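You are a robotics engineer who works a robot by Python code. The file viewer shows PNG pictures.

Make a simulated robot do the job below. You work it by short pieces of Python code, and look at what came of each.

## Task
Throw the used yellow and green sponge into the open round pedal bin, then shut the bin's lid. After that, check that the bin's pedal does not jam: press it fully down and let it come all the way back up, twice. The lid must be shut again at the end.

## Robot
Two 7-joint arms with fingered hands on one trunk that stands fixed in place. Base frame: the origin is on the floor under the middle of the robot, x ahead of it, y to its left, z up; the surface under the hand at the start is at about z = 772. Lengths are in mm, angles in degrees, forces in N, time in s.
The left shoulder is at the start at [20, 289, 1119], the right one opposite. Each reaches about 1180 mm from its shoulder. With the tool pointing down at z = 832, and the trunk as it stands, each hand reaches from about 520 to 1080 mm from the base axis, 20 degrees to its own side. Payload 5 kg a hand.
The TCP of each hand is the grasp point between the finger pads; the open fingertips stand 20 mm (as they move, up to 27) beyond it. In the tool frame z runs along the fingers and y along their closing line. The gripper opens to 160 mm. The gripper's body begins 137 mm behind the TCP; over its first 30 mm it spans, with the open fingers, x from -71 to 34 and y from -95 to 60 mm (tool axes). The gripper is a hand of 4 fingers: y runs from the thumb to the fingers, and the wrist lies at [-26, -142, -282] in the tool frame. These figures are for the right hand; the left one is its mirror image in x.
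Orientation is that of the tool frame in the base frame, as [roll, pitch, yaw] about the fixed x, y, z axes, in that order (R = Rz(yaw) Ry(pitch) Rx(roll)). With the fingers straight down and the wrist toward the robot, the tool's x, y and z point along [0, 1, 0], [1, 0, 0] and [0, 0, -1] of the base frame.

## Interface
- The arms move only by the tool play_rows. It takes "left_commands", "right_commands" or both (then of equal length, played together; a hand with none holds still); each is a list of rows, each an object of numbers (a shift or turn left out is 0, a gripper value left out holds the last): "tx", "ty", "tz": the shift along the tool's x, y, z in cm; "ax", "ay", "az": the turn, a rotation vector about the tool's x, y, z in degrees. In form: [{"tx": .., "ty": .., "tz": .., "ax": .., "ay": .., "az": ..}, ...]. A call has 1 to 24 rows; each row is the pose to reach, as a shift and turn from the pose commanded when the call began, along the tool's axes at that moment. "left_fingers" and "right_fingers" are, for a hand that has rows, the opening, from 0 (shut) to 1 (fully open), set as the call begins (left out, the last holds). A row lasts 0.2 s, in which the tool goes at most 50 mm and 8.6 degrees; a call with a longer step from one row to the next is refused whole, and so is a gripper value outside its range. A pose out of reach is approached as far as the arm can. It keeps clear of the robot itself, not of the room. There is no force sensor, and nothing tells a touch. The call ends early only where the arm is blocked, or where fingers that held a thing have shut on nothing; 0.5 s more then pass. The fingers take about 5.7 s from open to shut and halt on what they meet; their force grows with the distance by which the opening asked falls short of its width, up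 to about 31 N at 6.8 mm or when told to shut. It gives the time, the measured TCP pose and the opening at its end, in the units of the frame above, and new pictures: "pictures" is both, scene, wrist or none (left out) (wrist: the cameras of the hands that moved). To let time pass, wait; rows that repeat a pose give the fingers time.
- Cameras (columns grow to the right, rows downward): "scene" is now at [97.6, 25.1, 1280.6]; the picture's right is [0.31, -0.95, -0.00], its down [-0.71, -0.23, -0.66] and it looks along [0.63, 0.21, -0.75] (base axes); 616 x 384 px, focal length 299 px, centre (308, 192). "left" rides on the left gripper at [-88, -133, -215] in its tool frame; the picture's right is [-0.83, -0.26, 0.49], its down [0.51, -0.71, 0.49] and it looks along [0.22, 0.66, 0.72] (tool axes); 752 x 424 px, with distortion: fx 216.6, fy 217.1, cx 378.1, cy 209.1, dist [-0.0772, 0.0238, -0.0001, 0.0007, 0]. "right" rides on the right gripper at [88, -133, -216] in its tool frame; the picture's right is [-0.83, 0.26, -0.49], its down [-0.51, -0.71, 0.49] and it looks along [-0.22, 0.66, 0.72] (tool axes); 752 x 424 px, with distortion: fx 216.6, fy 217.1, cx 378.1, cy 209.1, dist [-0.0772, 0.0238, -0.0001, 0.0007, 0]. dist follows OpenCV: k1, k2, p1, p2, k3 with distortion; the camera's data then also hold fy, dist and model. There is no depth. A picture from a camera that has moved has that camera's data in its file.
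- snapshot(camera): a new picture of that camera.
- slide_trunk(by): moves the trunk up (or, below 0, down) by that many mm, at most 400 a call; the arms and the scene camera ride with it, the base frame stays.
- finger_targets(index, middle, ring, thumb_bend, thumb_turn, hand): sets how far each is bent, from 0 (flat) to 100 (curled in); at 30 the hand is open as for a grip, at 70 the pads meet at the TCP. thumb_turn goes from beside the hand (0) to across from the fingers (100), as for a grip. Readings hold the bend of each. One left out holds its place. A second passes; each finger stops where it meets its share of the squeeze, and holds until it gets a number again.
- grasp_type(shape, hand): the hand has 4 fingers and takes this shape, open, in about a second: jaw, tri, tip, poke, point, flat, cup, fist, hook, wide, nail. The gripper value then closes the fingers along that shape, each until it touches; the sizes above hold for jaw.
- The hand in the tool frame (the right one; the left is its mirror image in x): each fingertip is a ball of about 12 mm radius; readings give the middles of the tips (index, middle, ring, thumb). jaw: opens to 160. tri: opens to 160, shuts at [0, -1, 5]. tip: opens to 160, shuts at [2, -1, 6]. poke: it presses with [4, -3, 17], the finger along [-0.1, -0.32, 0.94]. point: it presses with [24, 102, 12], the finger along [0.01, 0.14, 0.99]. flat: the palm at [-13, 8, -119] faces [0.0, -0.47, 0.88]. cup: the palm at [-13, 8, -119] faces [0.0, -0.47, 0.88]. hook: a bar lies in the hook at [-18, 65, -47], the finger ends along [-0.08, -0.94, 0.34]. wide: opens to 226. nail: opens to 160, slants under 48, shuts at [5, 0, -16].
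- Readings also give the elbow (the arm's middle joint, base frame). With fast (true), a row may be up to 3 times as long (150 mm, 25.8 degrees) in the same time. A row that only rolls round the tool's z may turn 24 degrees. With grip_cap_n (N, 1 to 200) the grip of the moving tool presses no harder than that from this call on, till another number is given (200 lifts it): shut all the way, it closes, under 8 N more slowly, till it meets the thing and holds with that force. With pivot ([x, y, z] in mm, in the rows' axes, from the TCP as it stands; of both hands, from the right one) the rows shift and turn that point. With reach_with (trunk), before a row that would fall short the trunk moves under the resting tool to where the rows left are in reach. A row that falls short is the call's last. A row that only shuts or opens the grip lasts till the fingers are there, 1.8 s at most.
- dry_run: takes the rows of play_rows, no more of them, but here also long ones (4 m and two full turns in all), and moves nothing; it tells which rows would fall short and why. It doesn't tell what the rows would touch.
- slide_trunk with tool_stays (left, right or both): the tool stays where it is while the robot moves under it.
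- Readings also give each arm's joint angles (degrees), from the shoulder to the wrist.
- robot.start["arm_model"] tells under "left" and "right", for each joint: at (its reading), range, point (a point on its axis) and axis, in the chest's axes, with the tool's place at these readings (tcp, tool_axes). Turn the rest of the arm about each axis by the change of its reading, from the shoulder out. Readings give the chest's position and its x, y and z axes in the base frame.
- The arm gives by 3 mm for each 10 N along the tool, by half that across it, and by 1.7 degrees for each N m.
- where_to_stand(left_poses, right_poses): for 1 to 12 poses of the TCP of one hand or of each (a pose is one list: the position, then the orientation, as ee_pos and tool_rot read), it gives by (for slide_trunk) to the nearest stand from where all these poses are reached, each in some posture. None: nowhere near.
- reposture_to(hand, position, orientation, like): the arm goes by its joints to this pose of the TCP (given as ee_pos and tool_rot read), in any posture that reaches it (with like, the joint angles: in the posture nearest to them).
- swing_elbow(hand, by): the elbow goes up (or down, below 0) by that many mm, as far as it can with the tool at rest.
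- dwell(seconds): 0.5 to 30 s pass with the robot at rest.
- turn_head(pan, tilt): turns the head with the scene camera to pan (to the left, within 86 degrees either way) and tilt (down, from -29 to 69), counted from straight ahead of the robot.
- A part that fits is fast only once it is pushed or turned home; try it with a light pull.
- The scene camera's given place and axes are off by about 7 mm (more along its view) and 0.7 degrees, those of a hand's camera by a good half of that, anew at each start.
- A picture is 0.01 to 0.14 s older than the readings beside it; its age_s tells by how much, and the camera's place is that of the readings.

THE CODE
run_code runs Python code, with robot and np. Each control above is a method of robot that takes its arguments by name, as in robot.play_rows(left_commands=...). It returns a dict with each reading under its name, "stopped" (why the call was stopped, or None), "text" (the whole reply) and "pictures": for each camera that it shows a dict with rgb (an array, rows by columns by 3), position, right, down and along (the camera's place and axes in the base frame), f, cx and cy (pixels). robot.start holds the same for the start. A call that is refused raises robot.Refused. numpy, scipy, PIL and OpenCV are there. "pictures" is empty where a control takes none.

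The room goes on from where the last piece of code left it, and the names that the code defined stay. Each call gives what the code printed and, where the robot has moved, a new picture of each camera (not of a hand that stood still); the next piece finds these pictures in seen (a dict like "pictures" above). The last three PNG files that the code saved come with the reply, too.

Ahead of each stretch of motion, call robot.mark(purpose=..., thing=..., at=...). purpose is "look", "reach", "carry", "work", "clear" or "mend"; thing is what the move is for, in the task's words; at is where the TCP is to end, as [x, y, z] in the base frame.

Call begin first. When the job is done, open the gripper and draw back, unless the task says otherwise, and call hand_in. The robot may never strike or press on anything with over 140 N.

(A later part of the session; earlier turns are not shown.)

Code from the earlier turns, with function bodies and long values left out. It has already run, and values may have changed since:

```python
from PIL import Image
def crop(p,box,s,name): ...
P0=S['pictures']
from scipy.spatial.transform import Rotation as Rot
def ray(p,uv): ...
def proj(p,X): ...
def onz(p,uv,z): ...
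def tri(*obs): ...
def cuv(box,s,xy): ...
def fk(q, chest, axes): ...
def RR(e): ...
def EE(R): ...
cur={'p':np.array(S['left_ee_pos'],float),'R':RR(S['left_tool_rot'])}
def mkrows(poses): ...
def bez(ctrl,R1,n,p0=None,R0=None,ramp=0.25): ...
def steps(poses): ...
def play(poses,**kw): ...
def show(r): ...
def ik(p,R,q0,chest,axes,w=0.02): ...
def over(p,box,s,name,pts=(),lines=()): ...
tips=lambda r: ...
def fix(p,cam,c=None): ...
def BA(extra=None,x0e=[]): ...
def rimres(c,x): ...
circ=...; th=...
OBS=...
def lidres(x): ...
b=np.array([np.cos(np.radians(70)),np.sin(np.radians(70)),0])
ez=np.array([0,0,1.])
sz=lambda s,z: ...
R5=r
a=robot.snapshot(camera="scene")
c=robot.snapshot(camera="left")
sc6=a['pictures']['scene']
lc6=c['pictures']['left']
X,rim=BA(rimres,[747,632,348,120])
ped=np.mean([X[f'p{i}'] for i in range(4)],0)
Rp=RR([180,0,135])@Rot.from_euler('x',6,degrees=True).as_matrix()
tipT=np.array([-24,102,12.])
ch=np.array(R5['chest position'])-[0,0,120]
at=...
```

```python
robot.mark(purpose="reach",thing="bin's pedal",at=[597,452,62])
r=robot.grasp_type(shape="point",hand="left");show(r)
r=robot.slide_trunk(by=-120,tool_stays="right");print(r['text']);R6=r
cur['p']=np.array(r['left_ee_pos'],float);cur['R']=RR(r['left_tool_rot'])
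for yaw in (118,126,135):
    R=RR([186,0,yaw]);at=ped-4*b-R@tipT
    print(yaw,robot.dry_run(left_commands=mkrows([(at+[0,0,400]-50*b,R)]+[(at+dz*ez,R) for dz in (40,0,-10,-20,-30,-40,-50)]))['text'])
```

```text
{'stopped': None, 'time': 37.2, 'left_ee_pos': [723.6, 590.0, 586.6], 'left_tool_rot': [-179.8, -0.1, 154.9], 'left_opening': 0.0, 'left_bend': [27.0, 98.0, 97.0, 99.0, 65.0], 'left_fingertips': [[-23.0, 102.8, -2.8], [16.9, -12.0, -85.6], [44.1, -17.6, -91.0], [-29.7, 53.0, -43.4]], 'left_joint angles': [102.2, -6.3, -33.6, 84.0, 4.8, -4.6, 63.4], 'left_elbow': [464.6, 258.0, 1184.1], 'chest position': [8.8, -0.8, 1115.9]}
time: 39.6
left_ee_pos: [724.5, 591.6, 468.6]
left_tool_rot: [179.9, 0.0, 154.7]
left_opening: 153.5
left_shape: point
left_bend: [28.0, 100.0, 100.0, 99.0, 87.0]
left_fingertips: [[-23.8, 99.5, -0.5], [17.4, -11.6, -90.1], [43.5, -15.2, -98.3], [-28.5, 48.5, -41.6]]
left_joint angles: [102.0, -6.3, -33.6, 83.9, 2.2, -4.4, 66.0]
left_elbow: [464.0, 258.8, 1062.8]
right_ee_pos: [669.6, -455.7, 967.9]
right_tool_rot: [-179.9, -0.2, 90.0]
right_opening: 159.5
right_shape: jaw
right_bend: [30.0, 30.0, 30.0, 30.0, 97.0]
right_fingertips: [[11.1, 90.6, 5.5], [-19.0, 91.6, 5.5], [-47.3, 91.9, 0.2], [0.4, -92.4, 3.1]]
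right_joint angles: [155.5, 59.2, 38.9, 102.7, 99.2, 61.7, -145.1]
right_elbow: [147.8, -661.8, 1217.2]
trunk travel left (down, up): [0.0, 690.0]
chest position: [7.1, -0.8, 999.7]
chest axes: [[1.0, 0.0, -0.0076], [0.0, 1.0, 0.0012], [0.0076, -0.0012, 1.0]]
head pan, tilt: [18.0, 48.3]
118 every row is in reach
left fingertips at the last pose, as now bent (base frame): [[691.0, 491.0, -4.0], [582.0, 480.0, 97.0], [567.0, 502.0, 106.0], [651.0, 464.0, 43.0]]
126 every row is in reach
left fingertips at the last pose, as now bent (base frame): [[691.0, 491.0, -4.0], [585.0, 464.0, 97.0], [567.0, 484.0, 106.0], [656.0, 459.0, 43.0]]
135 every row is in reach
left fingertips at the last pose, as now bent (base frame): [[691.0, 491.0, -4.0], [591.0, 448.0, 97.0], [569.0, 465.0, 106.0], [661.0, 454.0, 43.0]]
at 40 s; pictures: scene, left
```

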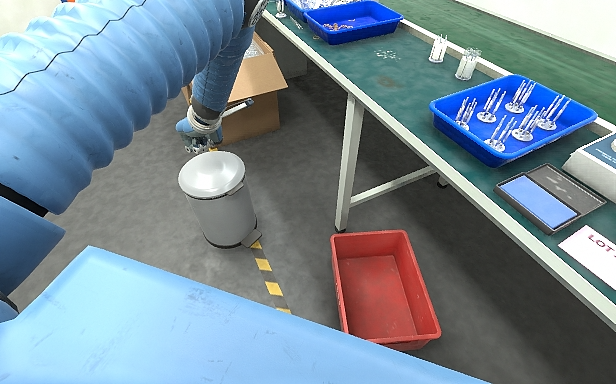

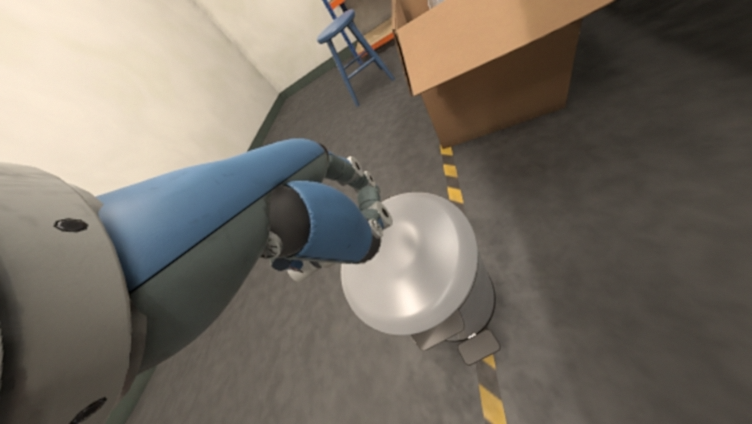

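```python
B0=np.r_[rim[:2],0]
Rp=RR([186,0,131]);ball=np.array([-23.8,99.5,-0.5])
pp=ped-4*b
tcp_for=lambda z,xy=None:np.r_[(pp[:2] if xy is None else xy),z+12]-Rp@ball
goal=tcp_for(62)
path=bez([goal-90*b+ez*430,goal-75*b+ez*380,goal],Rp,20,ramp=0.25)
hp=np.array([ball,[-24,100,-50],[-24,80,-110],[20,67,-90],[80,67,-100],[80,20,-150],[80,-50,-200]])
for p,R in path:
    H=p+hp@R.T;print(round((H[0]-B0)@b),round(H[0,2]),np.linalg.norm((H-B0)[:,:2],axis=1))
print(steps(path))
```

```text
44 470 [ 53.4  53.9  37.5  23.4  79.8  84.9 129.2]
33 472 [ 42.7  43.3  29.1  19.8  79.7  91.  139. ]
13 474 [ 27.4  28.   23.1  26.9  82.8 102.9 155.8]
-15 477 [ 24.3  24.1  37.4  49.2  93.4 122.2 179.7]
-51 480 [ 52.3  51.3  69.2  82.3 114.4 149.9 211.1]
-91 480 [ 90.9  89.4 107.6 120.4 143.5 183.  246.6]
-130 474 [130.3 128.4 146.3 158.5 175.4 217.  281.9]
-164 453 [164.6 162.4 179.9 191.4 204.  246.6 312.2]
-182 417 [182.6 180.  197.1 207.6 217.6 260.5 326.3]
-187 376 [187.5 184.7 201.2 210.7 218.9 261.7 327.5]
-186 336 [186.8 183.6 199.6 207.9 214.7 257.3 323. ]
-183 295 [183.4 179.9 195.4 202.4 207.8 250.3 315.7]
-178 255 [178.6 174.9 189.8 195.6 199.7 241.9 307.1]
-173 214 [173.2 169.2 183.4 187.9 190.8 232.8 297.7]
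-167 174 [167.4 163.2 176.8 180.  181.7 223.4 288. ]
-162 138 [162.1 157.6 170.6 172.6 173.3 214.8 279.1]
-158 110 [158.  153.3 165.9 166.9 166.8 208.1 272.2]
-155 90 [155.  150.3 162.5 162.8 162.2 203.3 267.2]
-153 78 [153.3 148.4 160.5 160.3 159.5 200.4 264.3]
-153 74 [152.7 147.8 159.8 159.5 158.6 199.5 263.3]
(np.float64(40.172771978314536), np.float64(1.630770543293258))
at 40 s; pictures: none, as the robot has not moved
```

```python
r=play(path,pictures="both");P7=r['pictures'];R7=r
pc=np.array([X[f'p{i}'] for i in (0,1,2,3,0)])
print(tips(r))
over(fix(P7['scene'],'scene'),(170,140,310,290),6,'a.png',tips(r),[pc])
over(fix(P7['left'],'left'),(280,110,520,300),4.5,'b.png',tips(r),[pc])
```

```text
{'stopped': None, 'time': 44.1, 'left_ee_pos': [602.1, 445.8, 83.5], 'left_tool_rot': [-174.1, -0.1, 131.2], 'left_opening': 153.5, 'left_bend': [28.0, 100.0, 100.0, 99.0, 87.0], 'left_fingertips': [[-23.8, 99.5, -0.5], [17.4, -11.6, -90.1], [43.5, -15.2, -98.3], [-28.5, 48.5, -41.6]], 'left_joint angles': [63.3, -2.7, -21.8, 57.3, 28.9, 15.6, 27.6], 'left_elbow': [404.2, 281.2, 771.3], 'chest position': [6.1, -1.1, 999.0]}
[[692.3 493.1  73.7]
 [589.  457.3 174.3]
 [569.8 475.1 182.9]
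 [660.4 458.9 119.8]]
at 44 s; pictures: scene, left, a.png, b.png
```

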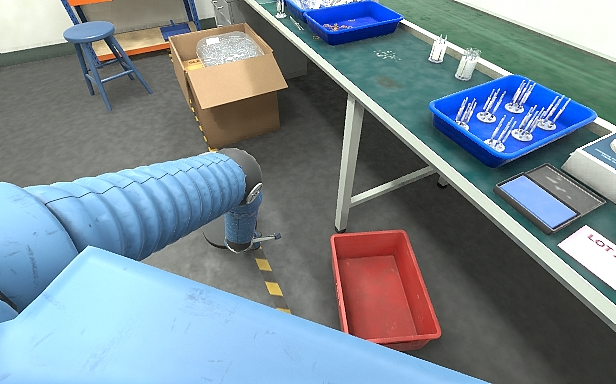

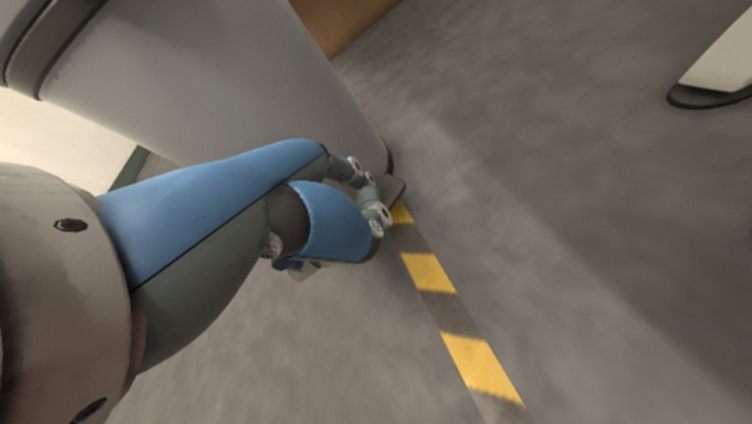

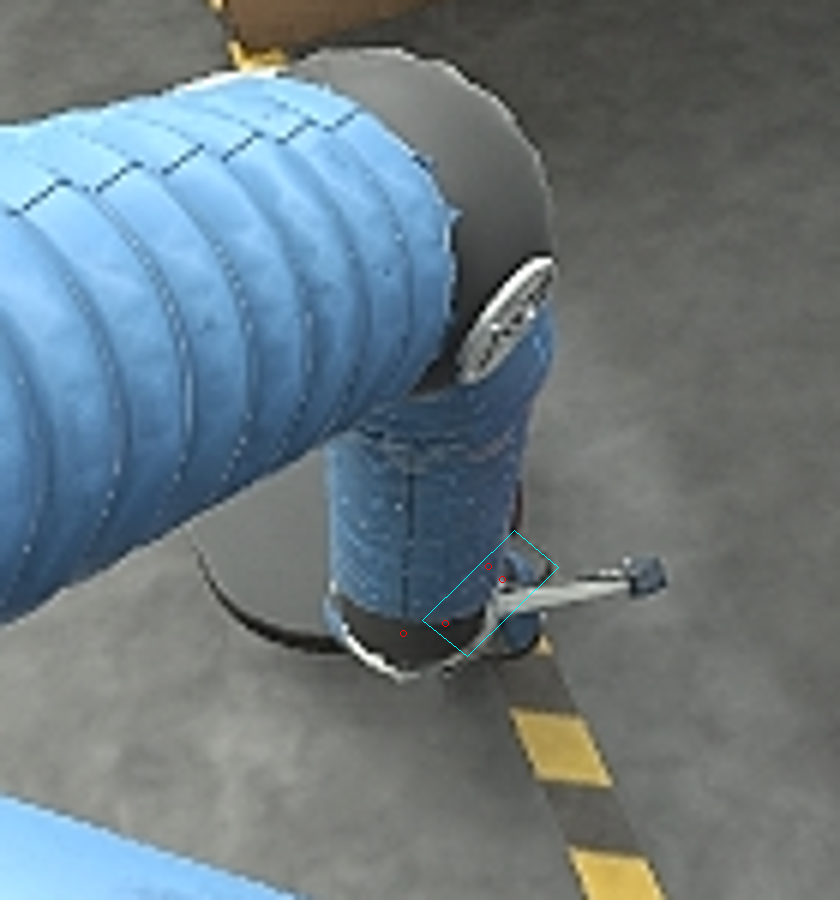

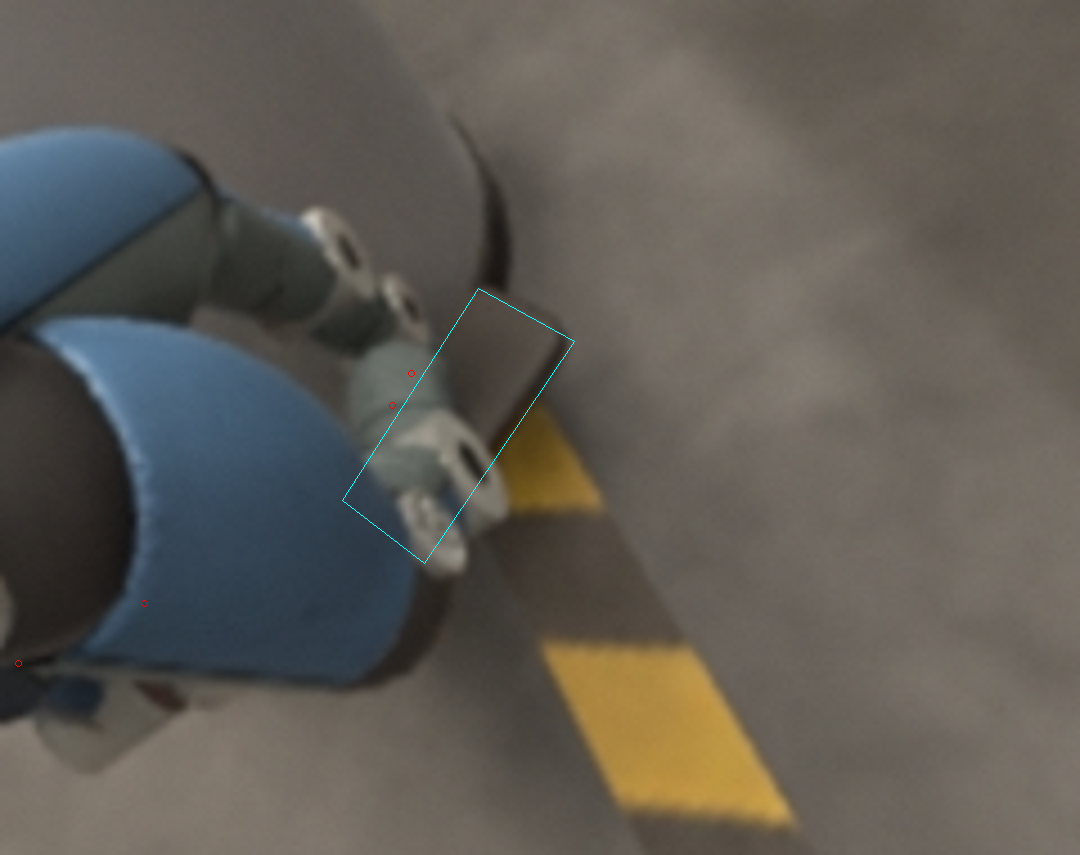

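```python
def look(r,pic=True):
    print('give',np.array(r['left_ee_pos'])-cur['p'],'tip',tips(r)[0]-[0,0,12])
    if pic:
        P=r['pictures']
        over(fix(P['scene'],'scene'),(130,70,310,290),4.5,'a.png',tips(r)[:1],[pc])
        over(fix(P['left'],'left'),(320,110,480,270),6,'b.png',tips(r)[:1],[pc,pc*[1,1,0],circ(B0,122)])
robot.mark(purpose="work",thing="bin's pedal",at=[float(v) for v in np.round(tcp_for(8))])
r=play([(tcp_for(z),Rp) for z in (56,48,41,36,31,26,22,18)],pictures="both");look(r);R8=r
```

```text
{'stopped': None, 'time': 46.3, 'left_ee_pos': [604.8, 446.1, 41.0], 'left_tool_rot': [-176.4, 0.4, 131.3], 'left_opening': 0.0, 'left_bend': [27.0, 100.0, 100.0, 99.0, 87.0], 'left_fingertips': [[-24.3, 101.0, -0.1], [17.4, -11.6, -90.1], [43.5, -15.2, -98.3], [-28.5, 48.5, -41.6]], 'left_joint angles': [53.8, -4.8, -31.6, 45.5, 41.4, 12.5, 26.1], 'left_elbow': [364.8, 270.9, 713.4], 'chest position': [6.0, -1.8, 999.0]}
give [4.3 0.1 1.1] tip [696.6 494.3  22.9]
at 46 s; pictures: scene, left, a.png, b.png
```

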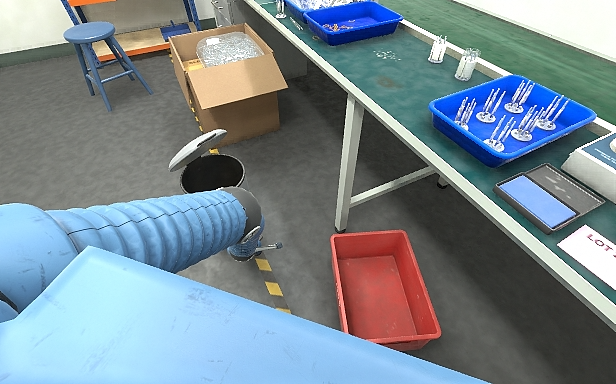

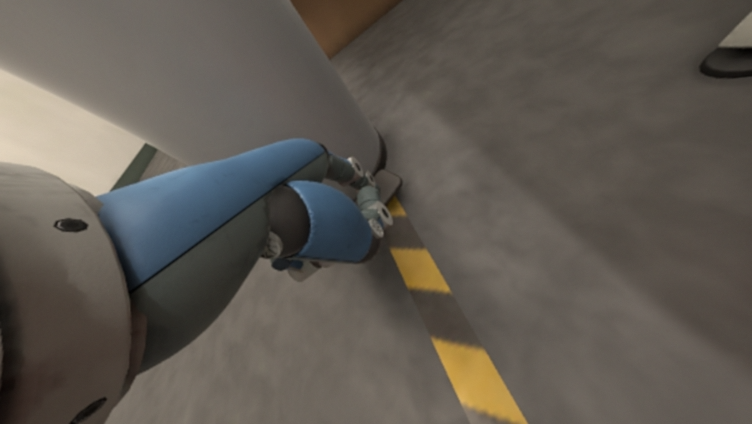

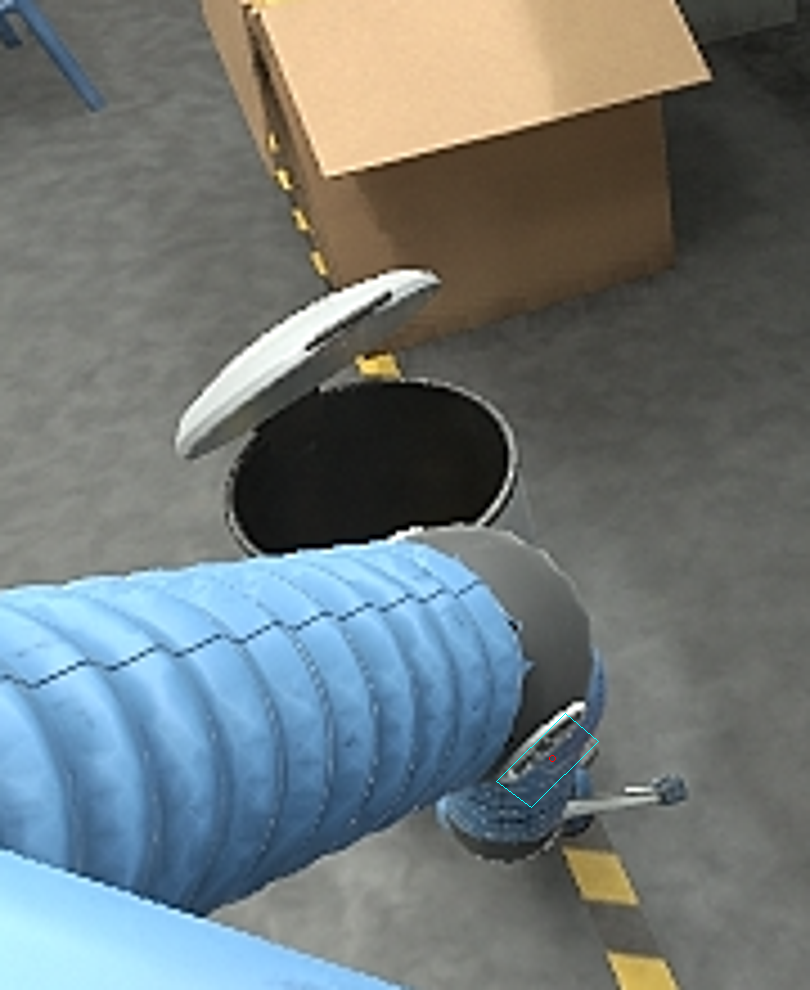

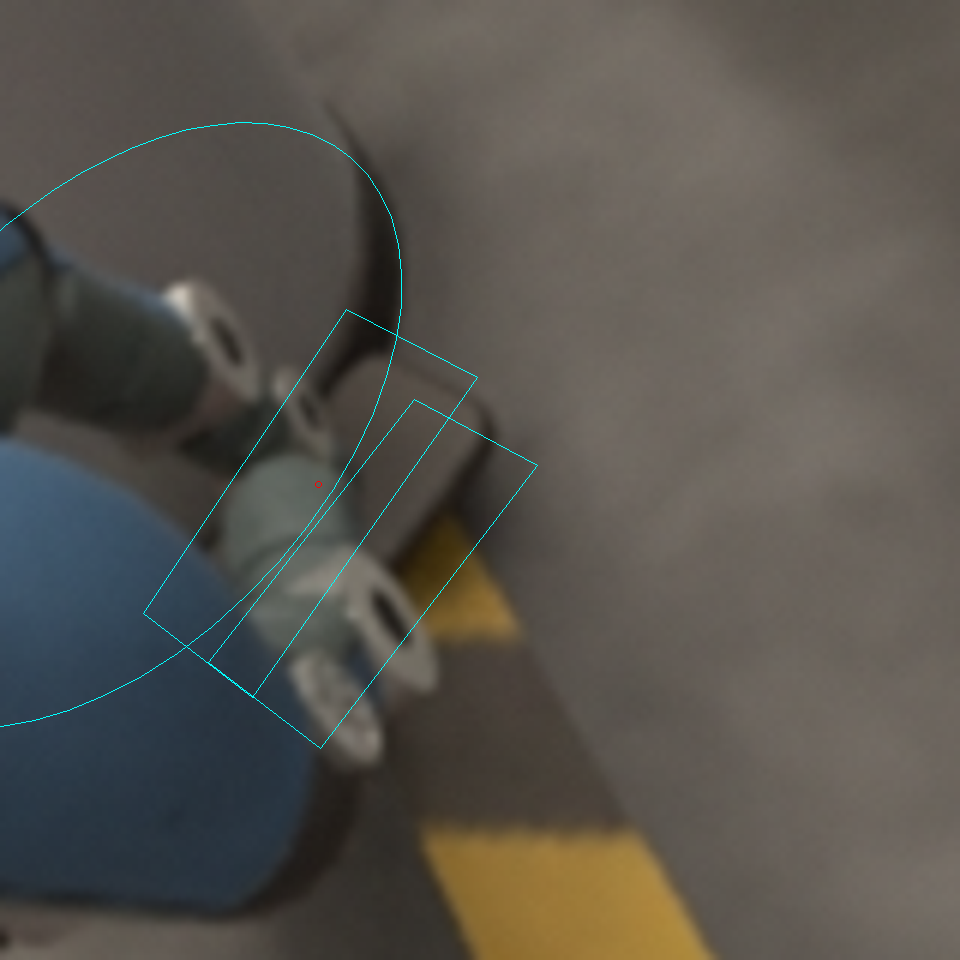

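```python
def lidline(a):
    h=B0+121*b+357*ez;u=-b*np.cos(np.radians(a))+ez*np.sin(np.radians(a));v=np.cross(b,ez)
    return h+123*u+123*(np.outer(np.cos(th),u)+np.outer(np.sin(th),v))
def tabpt(a):
    h=B0+121*b+357*ez;u=-b*np.cos(np.radians(a))+ez*np.sin(np.radians(a));n=b*np.sin(np.radians(a))+ez*np.cos(np.radians(a))
    return h+261*u+5*n
def look(r):
    print('give',np.array(r['left_ee_pos'])-cur['p'],'tip',tips(r)[0]-[0,0,12])
    P=r['pictures']
    over(fix(P['scene'],'scene'),(130,70,310,290),4.5,'a.png',[tabpt(a) for a in range(0,100,10)],[circ(rim,rim[3])])
    over(fix(P['left'],'left'),(320,110,480,270),6,'b.png',[X['f0'],X['f2'],X['f3']],[pc,pc*[1,1,0],circ(B0,122)])
r=play([(tcp_for(z),Rp) for z in (15,12,9,6,4)],pictures="both");look(r);R9=r
```

```text
{'stopped': None, 'time': 48.4, 'left_ee_pos': [606.3, 446.9, 31.1], 'left_tool_rot': [-178.0, 0.5, 131.4], 'left_opening': 153.6, 'left_bend': [28.0, 100.0, 100.0, 99.0, 87.0], 'left_fingertips': [[-23.6, 99.3, -0.3], [17.4, -11.6, -90.1], [43.5, -15.2, -98.3], [-28.5, 48.5, -41.6]], 'left_joint angles': [49.6, -6.1, -39.3, 41.1, 49.1, 10.8, 26.3], 'left_elbow': [342.9, 264.1, 691.7], 'chest position': [5.1, -2.5, 998.3]}
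give [5.8 0.9 5.2] tip [696.4 494.8  16.1]
at 48 s; pictures: scene, left, a.png, b.png
```

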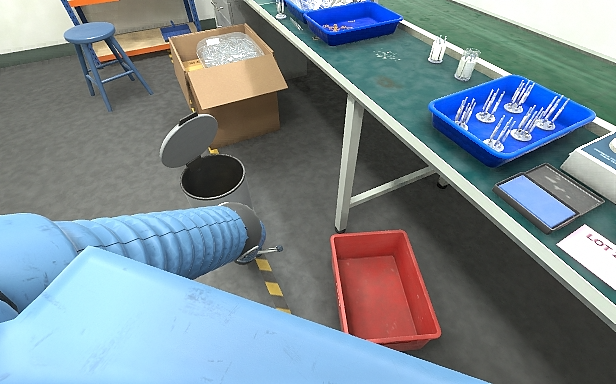

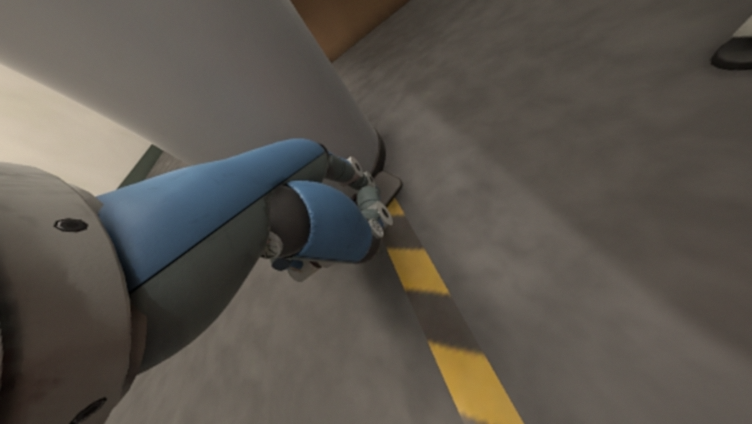

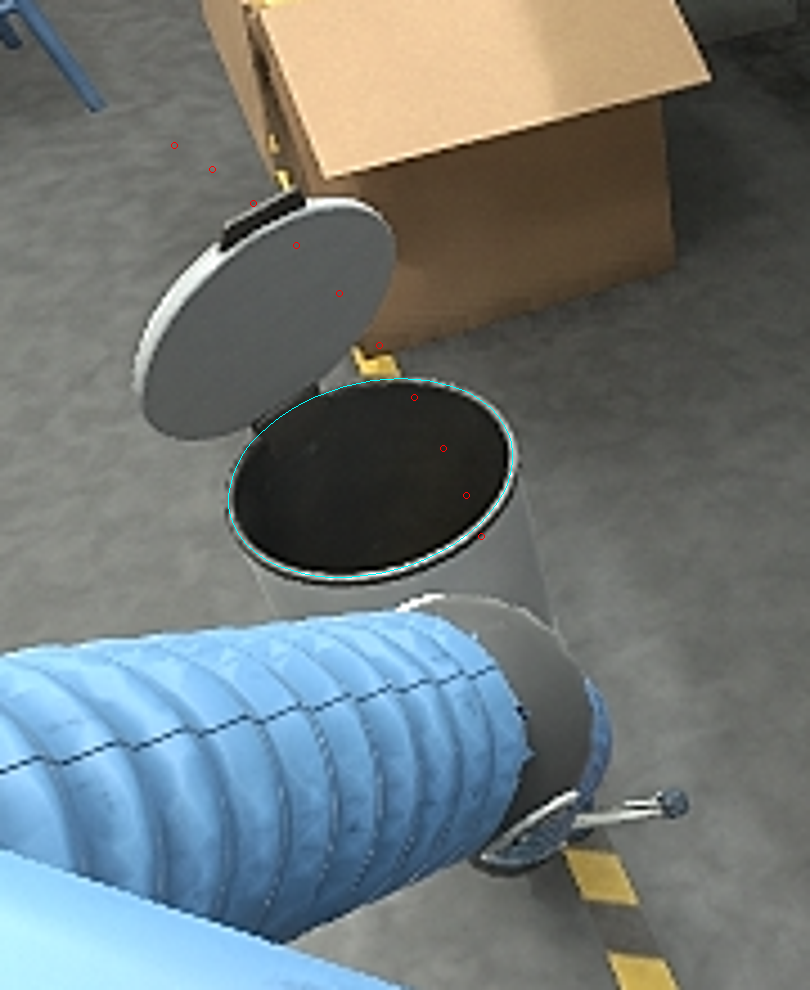

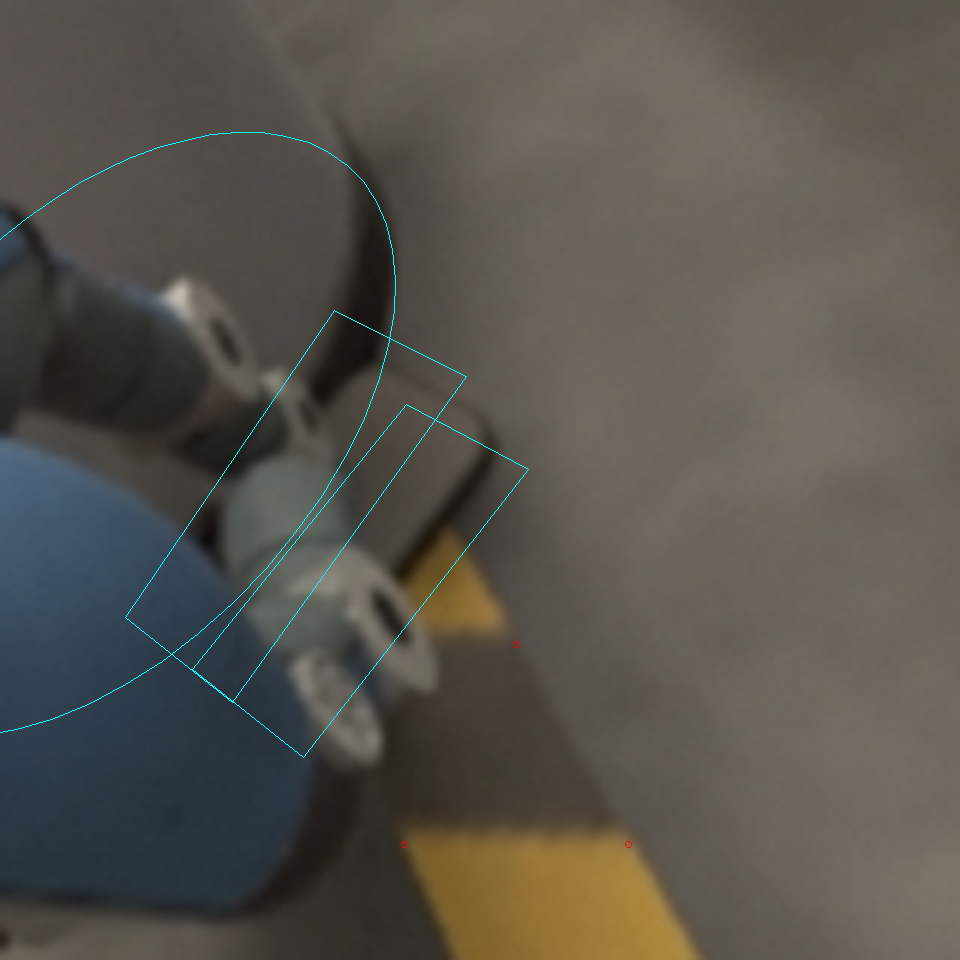

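```python
r=play([(tcp_for(z),Rp) for z in (1.5,-1)],pictures="both");look(r);R10=r
```

```text
{'stopped': None, 'time': 49.4, 'left_ee_pos': [606.7, 446.3, 27.8], 'left_tool_rot': [-179.2, 0.9, 131.6], 'left_opening': 153.6, 'left_bend': [29.0, 100.0, 100.0, 99.0, 87.0], 'left_fingertips': [[-22.4, 99.5, 0.9], [17.4, -11.6, -90.1], [43.5, -15.2, -98.3], [-28.5, 48.5, -41.6]], 'left_joint angles': [47.9, -7.1, -43.5, 40.3, 52.8, 10.9, 27.1], 'left_elbow': [335.4, 255.7, 681.7], 'chest position': [5.2, -3.3, 999.4]}
give [6.2 0.3 6.9] tip [696.  495.6  13.9]
at 49 s; pictures: scene, a.png, b.png
```

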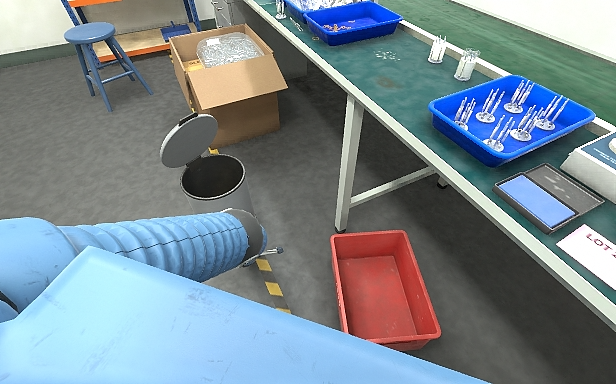

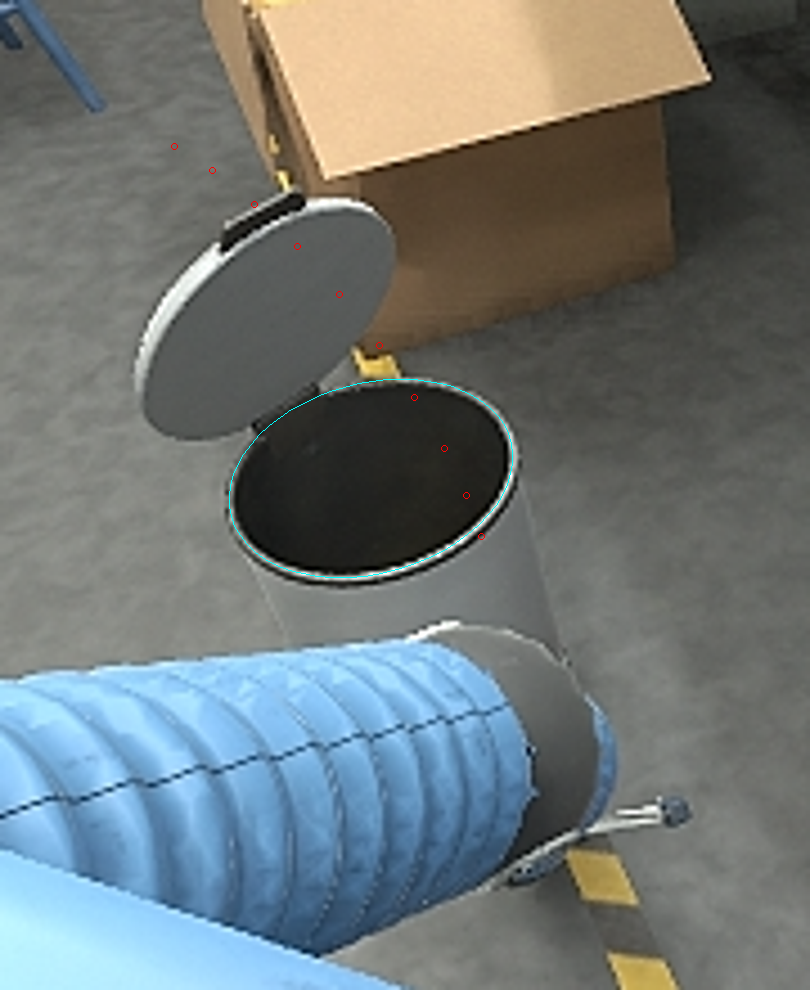

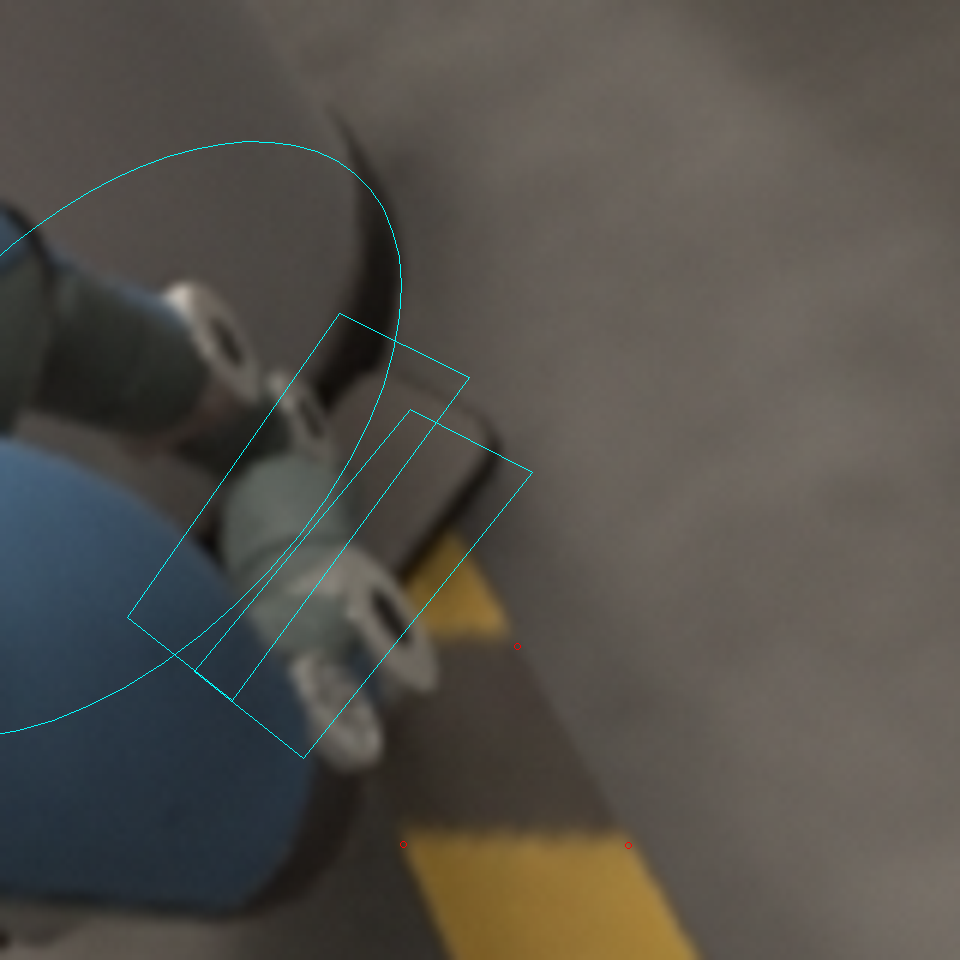

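```python
robot.mark(purpose="work",thing="bin's pedal",at=[float(v) for v in np.round(tcp_for(58))])
r=play([(tcp_for(z),Rp) for z in (4,12,21,30,39,48,55,58)],pictures="both");R11=r
crop(r['pictures']['left'],(0,0,520,300),1.5,'c.png')
r2=robot.dwell(seconds=2.0)
r2['pictures']={c:robot.snapshot(camera=c)['pictures'][c] for c in('scene','left')};look(r2);R12=r2
```

```text
{'stopped': None, 'time': 51.4, 'left_ee_pos': [600.1, 444.2, 75.5], 'left_tool_rot': [-174.0, 0.0, 131.3], 'left_opening': 0.0, 'left_bend': [28.0, 100.0, 100.0, 99.0, 87.0], 'left_fingertips': [[-24.0, 99.6, -0.1], [17.4, -11.6, -90.1], [43.5, -15.2, -98.3], [-28.5, 48.5, -41.6]], 'left_joint angles': [62.5, -2.4, -21.4, 56.2, 30.0, 15.6, 26.2], 'left_elbow': [403.8, 283.0, 766.1], 'chest position': [5.6, -1.3, 997.6]}
give [-0.4 -1.7 -4.5] tip [690.4 491.6  52.9]
at 54 s; pictures: scene, left, c.png, a.png, b.png
```

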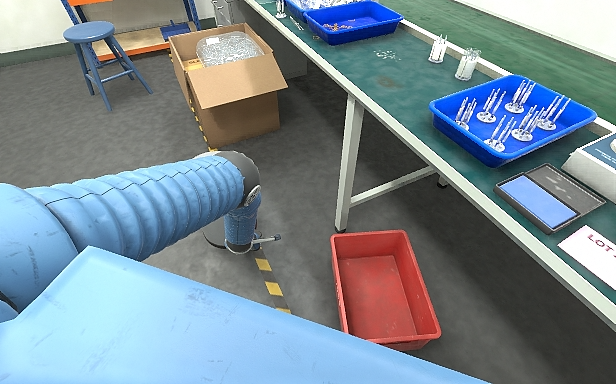

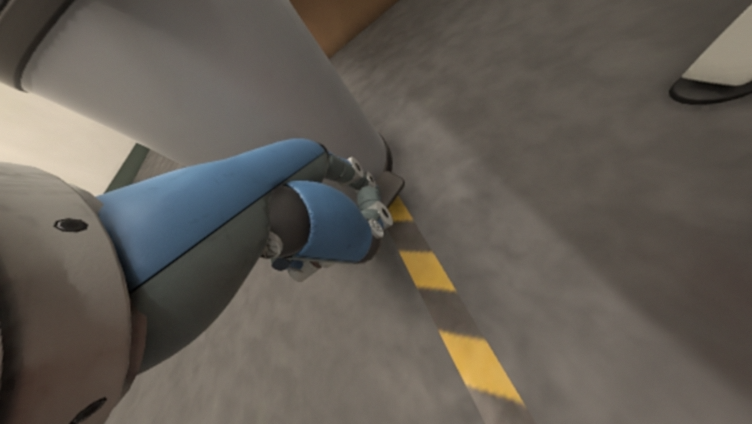

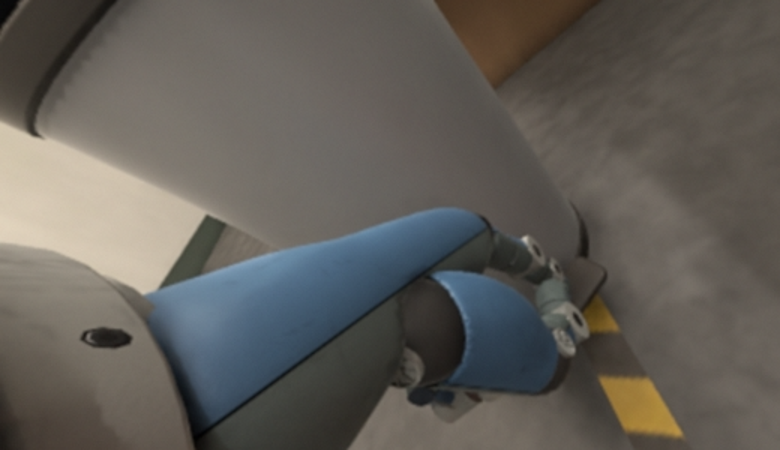

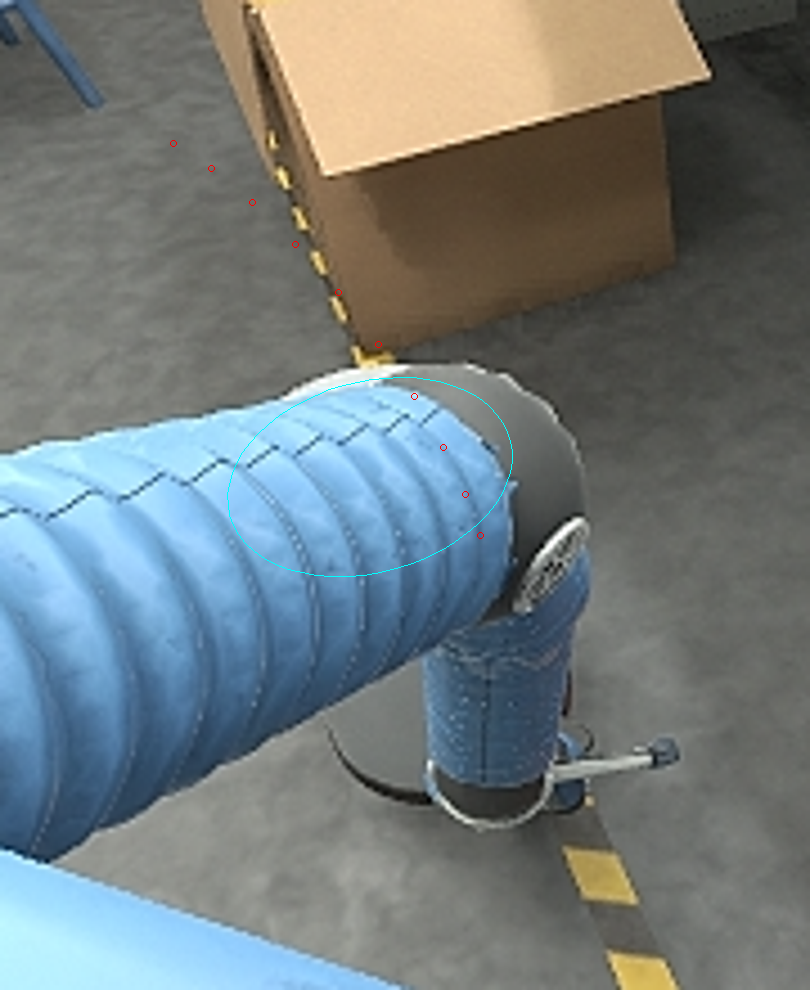

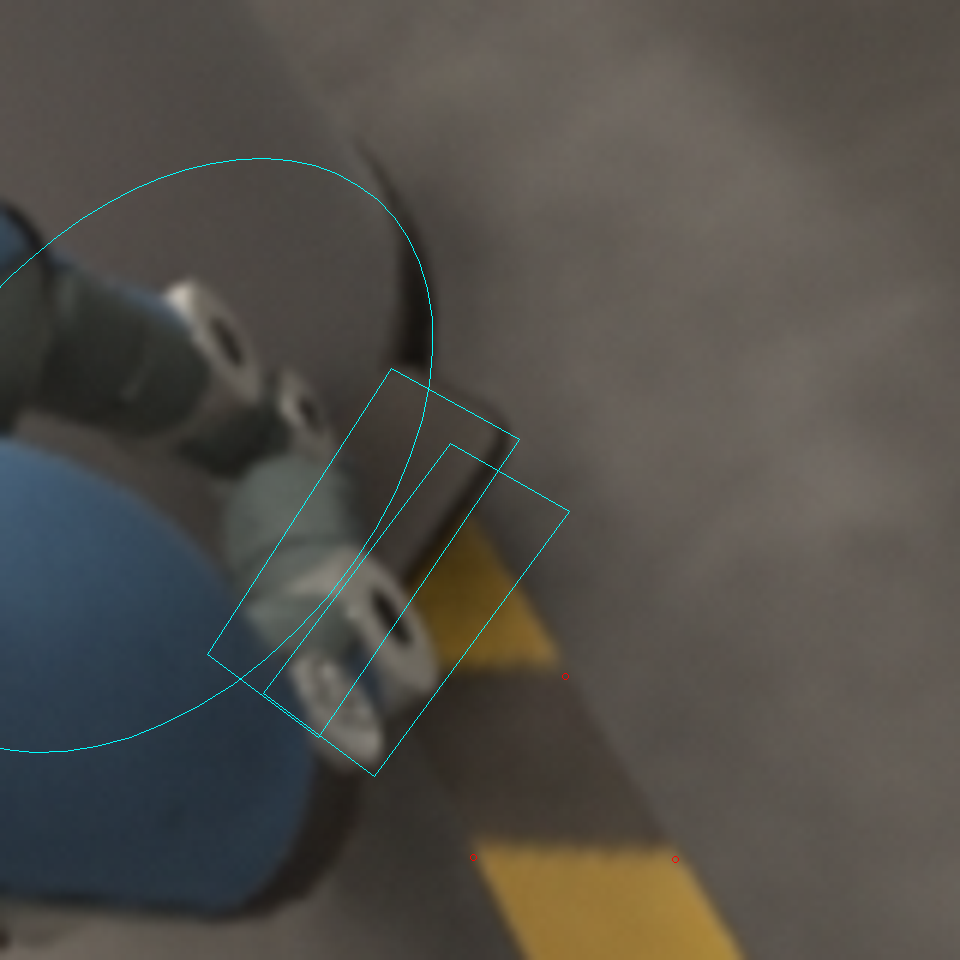

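```python
cur['p']=np.array(R12['left_ee_pos'],float)
robot.mark(purpose="work",thing="bin's pedal",at=[float(v) for v in np.round(tcp_for(5))])
r=play([(tcp_for(z),Rp) for z in (48,42,36,31,26,21,17,13,9,5,2,-1)],pictures="both");look(r);R13=r
```

```text
{'stopped': None, 'time': 56.5, 'left_ee_pos': [607.2, 447.1, 30.1], 'left_tool_rot': [-178.3, 0.6, 131.3], 'left_opening': 153.4, 'left_bend': [28.0, 100.0, 100.0, 99.0, 87.0], 'left_fingertips': [[-22.5, 99.5, 0.7], [17.4, -11.6, -90.1], [43.5, -15.2, -98.3], [-28.5, 48.5, -41.6]], 'left_joint angles': [49.5, -5.8, -38.9, 40.6, 50.1, 11.2, 24.9], 'left_elbow': [341.7, 262.8, 688.7], 'chest position': [4.0, -3.7, 998.4]}
give [6.7 1.1 9.2] tip [696.8 495.8  14.7]
at 57 s; pictures: scene, left, a.png, b.png
```

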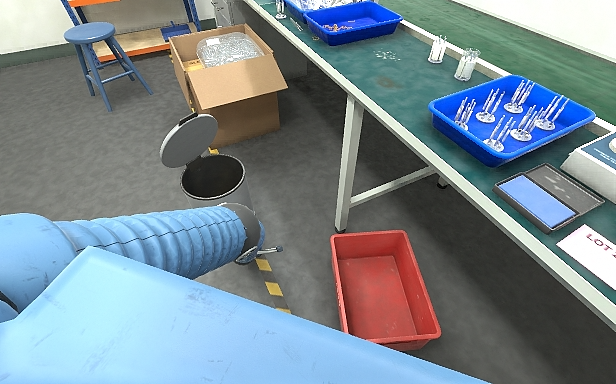

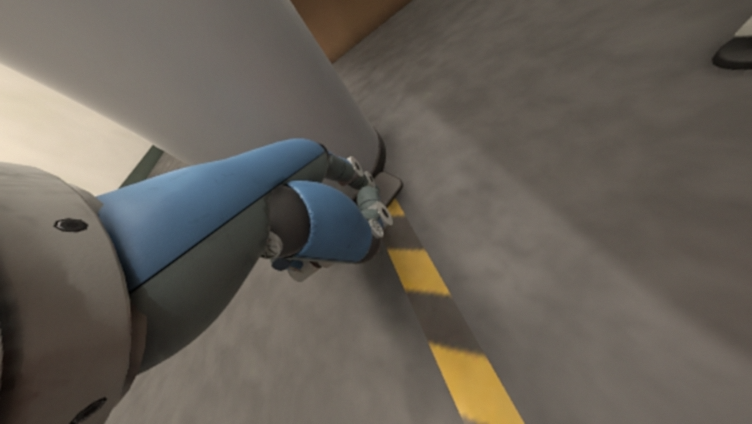

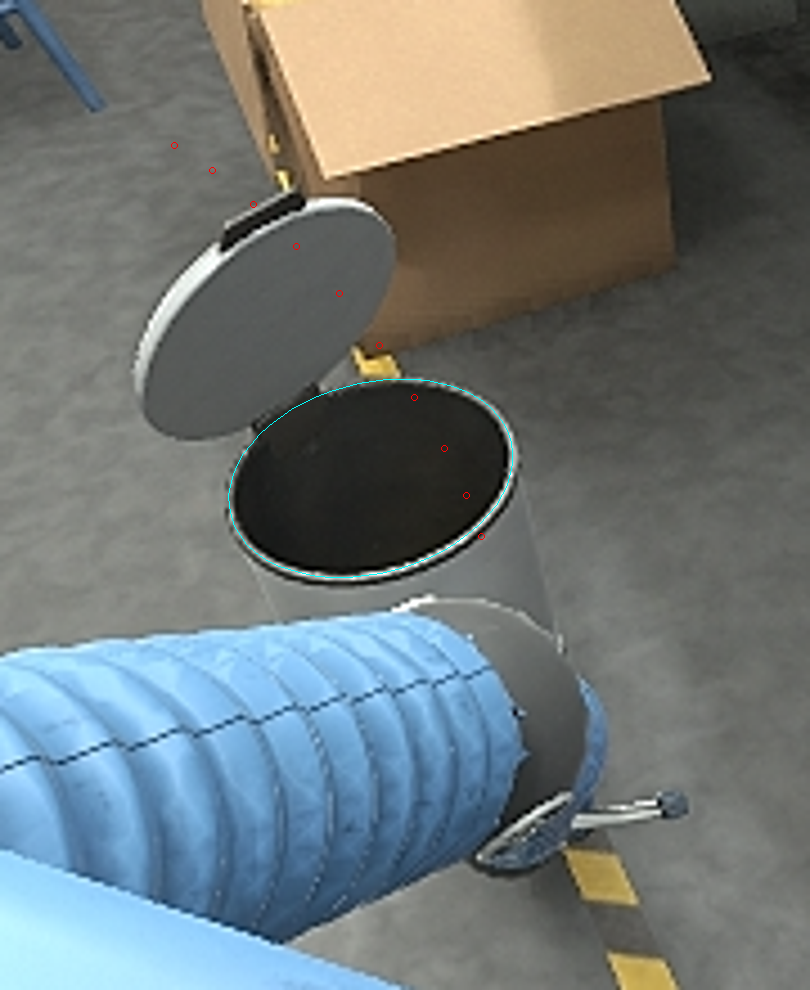

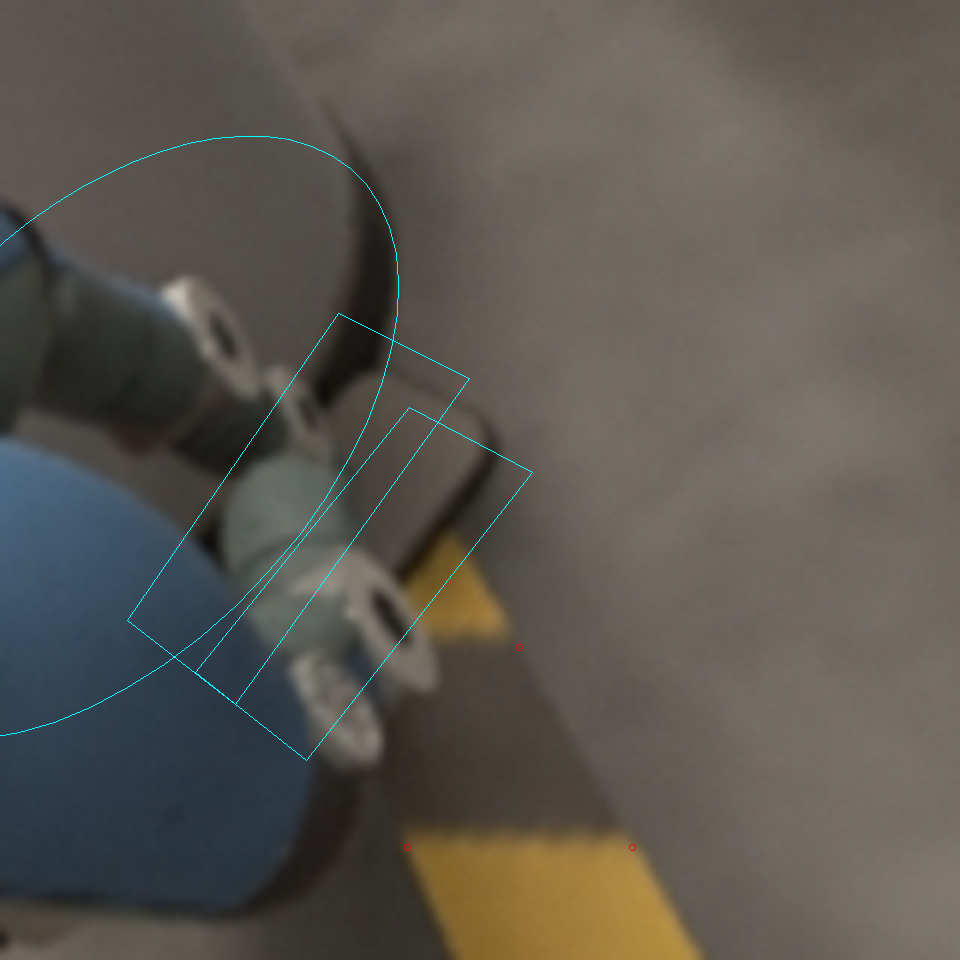

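```python
end=np.array([585,375,500.])
robot.mark(purpose="clear",thing="bin's pedal",at=end.tolist())
up=[(tcp_for(z),Rp) for z in (5,13,22,31,41,54)]
p0=up[-1][0]
rest=bez([p0+90*ez,end-200*ez,end],Rp,15,p0=p0,R0=Rp,ramp=0.2)[1:]
path=up+rest;print(steps(path),[(round((p+R@ball-B0)@b),round(p[2])) for p,R in path])
r=play(path)
r=robot.grasp_type(shape="jaw",hand="left");show(r)
F={c:robot.snapshot(camera=c)['pictures'][c] for c in('scene','left','right')}
over(fix(F['left'],'left'),(260,100,560,380),3.2,'a.png',[X['f0'],X['f2'],X['f3'],tabpt(0)],[pc,circ(rim,rim[3])])
over(fix(F['scene'],'scene'),(130,70,310,290),4.5,'b.png',[tabpt(0)],[pc])
Image.fromarray(np.vstack([P0['right']['rgb'],F['right']['rgb']])).save('c.png')
```

```text
(np.float64(35.97465911772535), np.float64(3.752088796763752e-15)) [(-153, 27), (-153, 35), (-153, 44), (-153, 53), (-153, 63), (-153, 76), (-154, 100), (-159, 129), (-167, 164), (-176, 199), (-185, 234), (-194, 269), (-202, 304), (-210, 339), (-215, 375), (-220, 410), (-223, 446), (-224, 476), (-225, 494), (-225, 500)]
{'stopped': None, 'time': 61.0, 'left_ee_pos': [586.2, 373.3, 502.2], 'left_tool_rot': [-174.0, -0.1, 131.3], 'left_opening': 153.4, 'left_bend': [28.0, 100.0, 100.0, 99.0, 87.0], 'left_fingertips': [[-23.8, 99.8, 0.4], [17.4, -11.6, -90.1], [43.5, -15.2, -98.3], [-28.5, 48.5, -41.6]], 'left_joint angles': [120.8, -10.2, -11.7, 118.4, 20.0, 20.3, 26.8], 'left_elbow': [415.0, 215.6, 1199.3], 'chest position': [7.6, -2.0, 999.1]}
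{'stopped': None, 'time': 61.9, 'left_ee_pos': [586.6, 373.6, 502.1], 'left_tool_rot': [-173.9, -0.1, 131.3], 'left_opening': 149.4, 'left_bend': [30.0, 33.0, 33.0, 32.0, 96.0], 'left_fingertips': [[-11.4, 92.1, 5.3], [18.8, 85.8, 7.3], [48.0, 85.2, 1.3], [-3.3, -83.4, 6.3]], 'left_joint angles': [120.8, -10.0, -11.7, 118.3, 19.9, 20.3, 26.8], 'left_elbow': [418.2, 219.6, 1197.4], 'chest position': [7.7, -1.9, 999.1]}
at 62 s; pictures: scene, left, a.png, b.png, c.png
```

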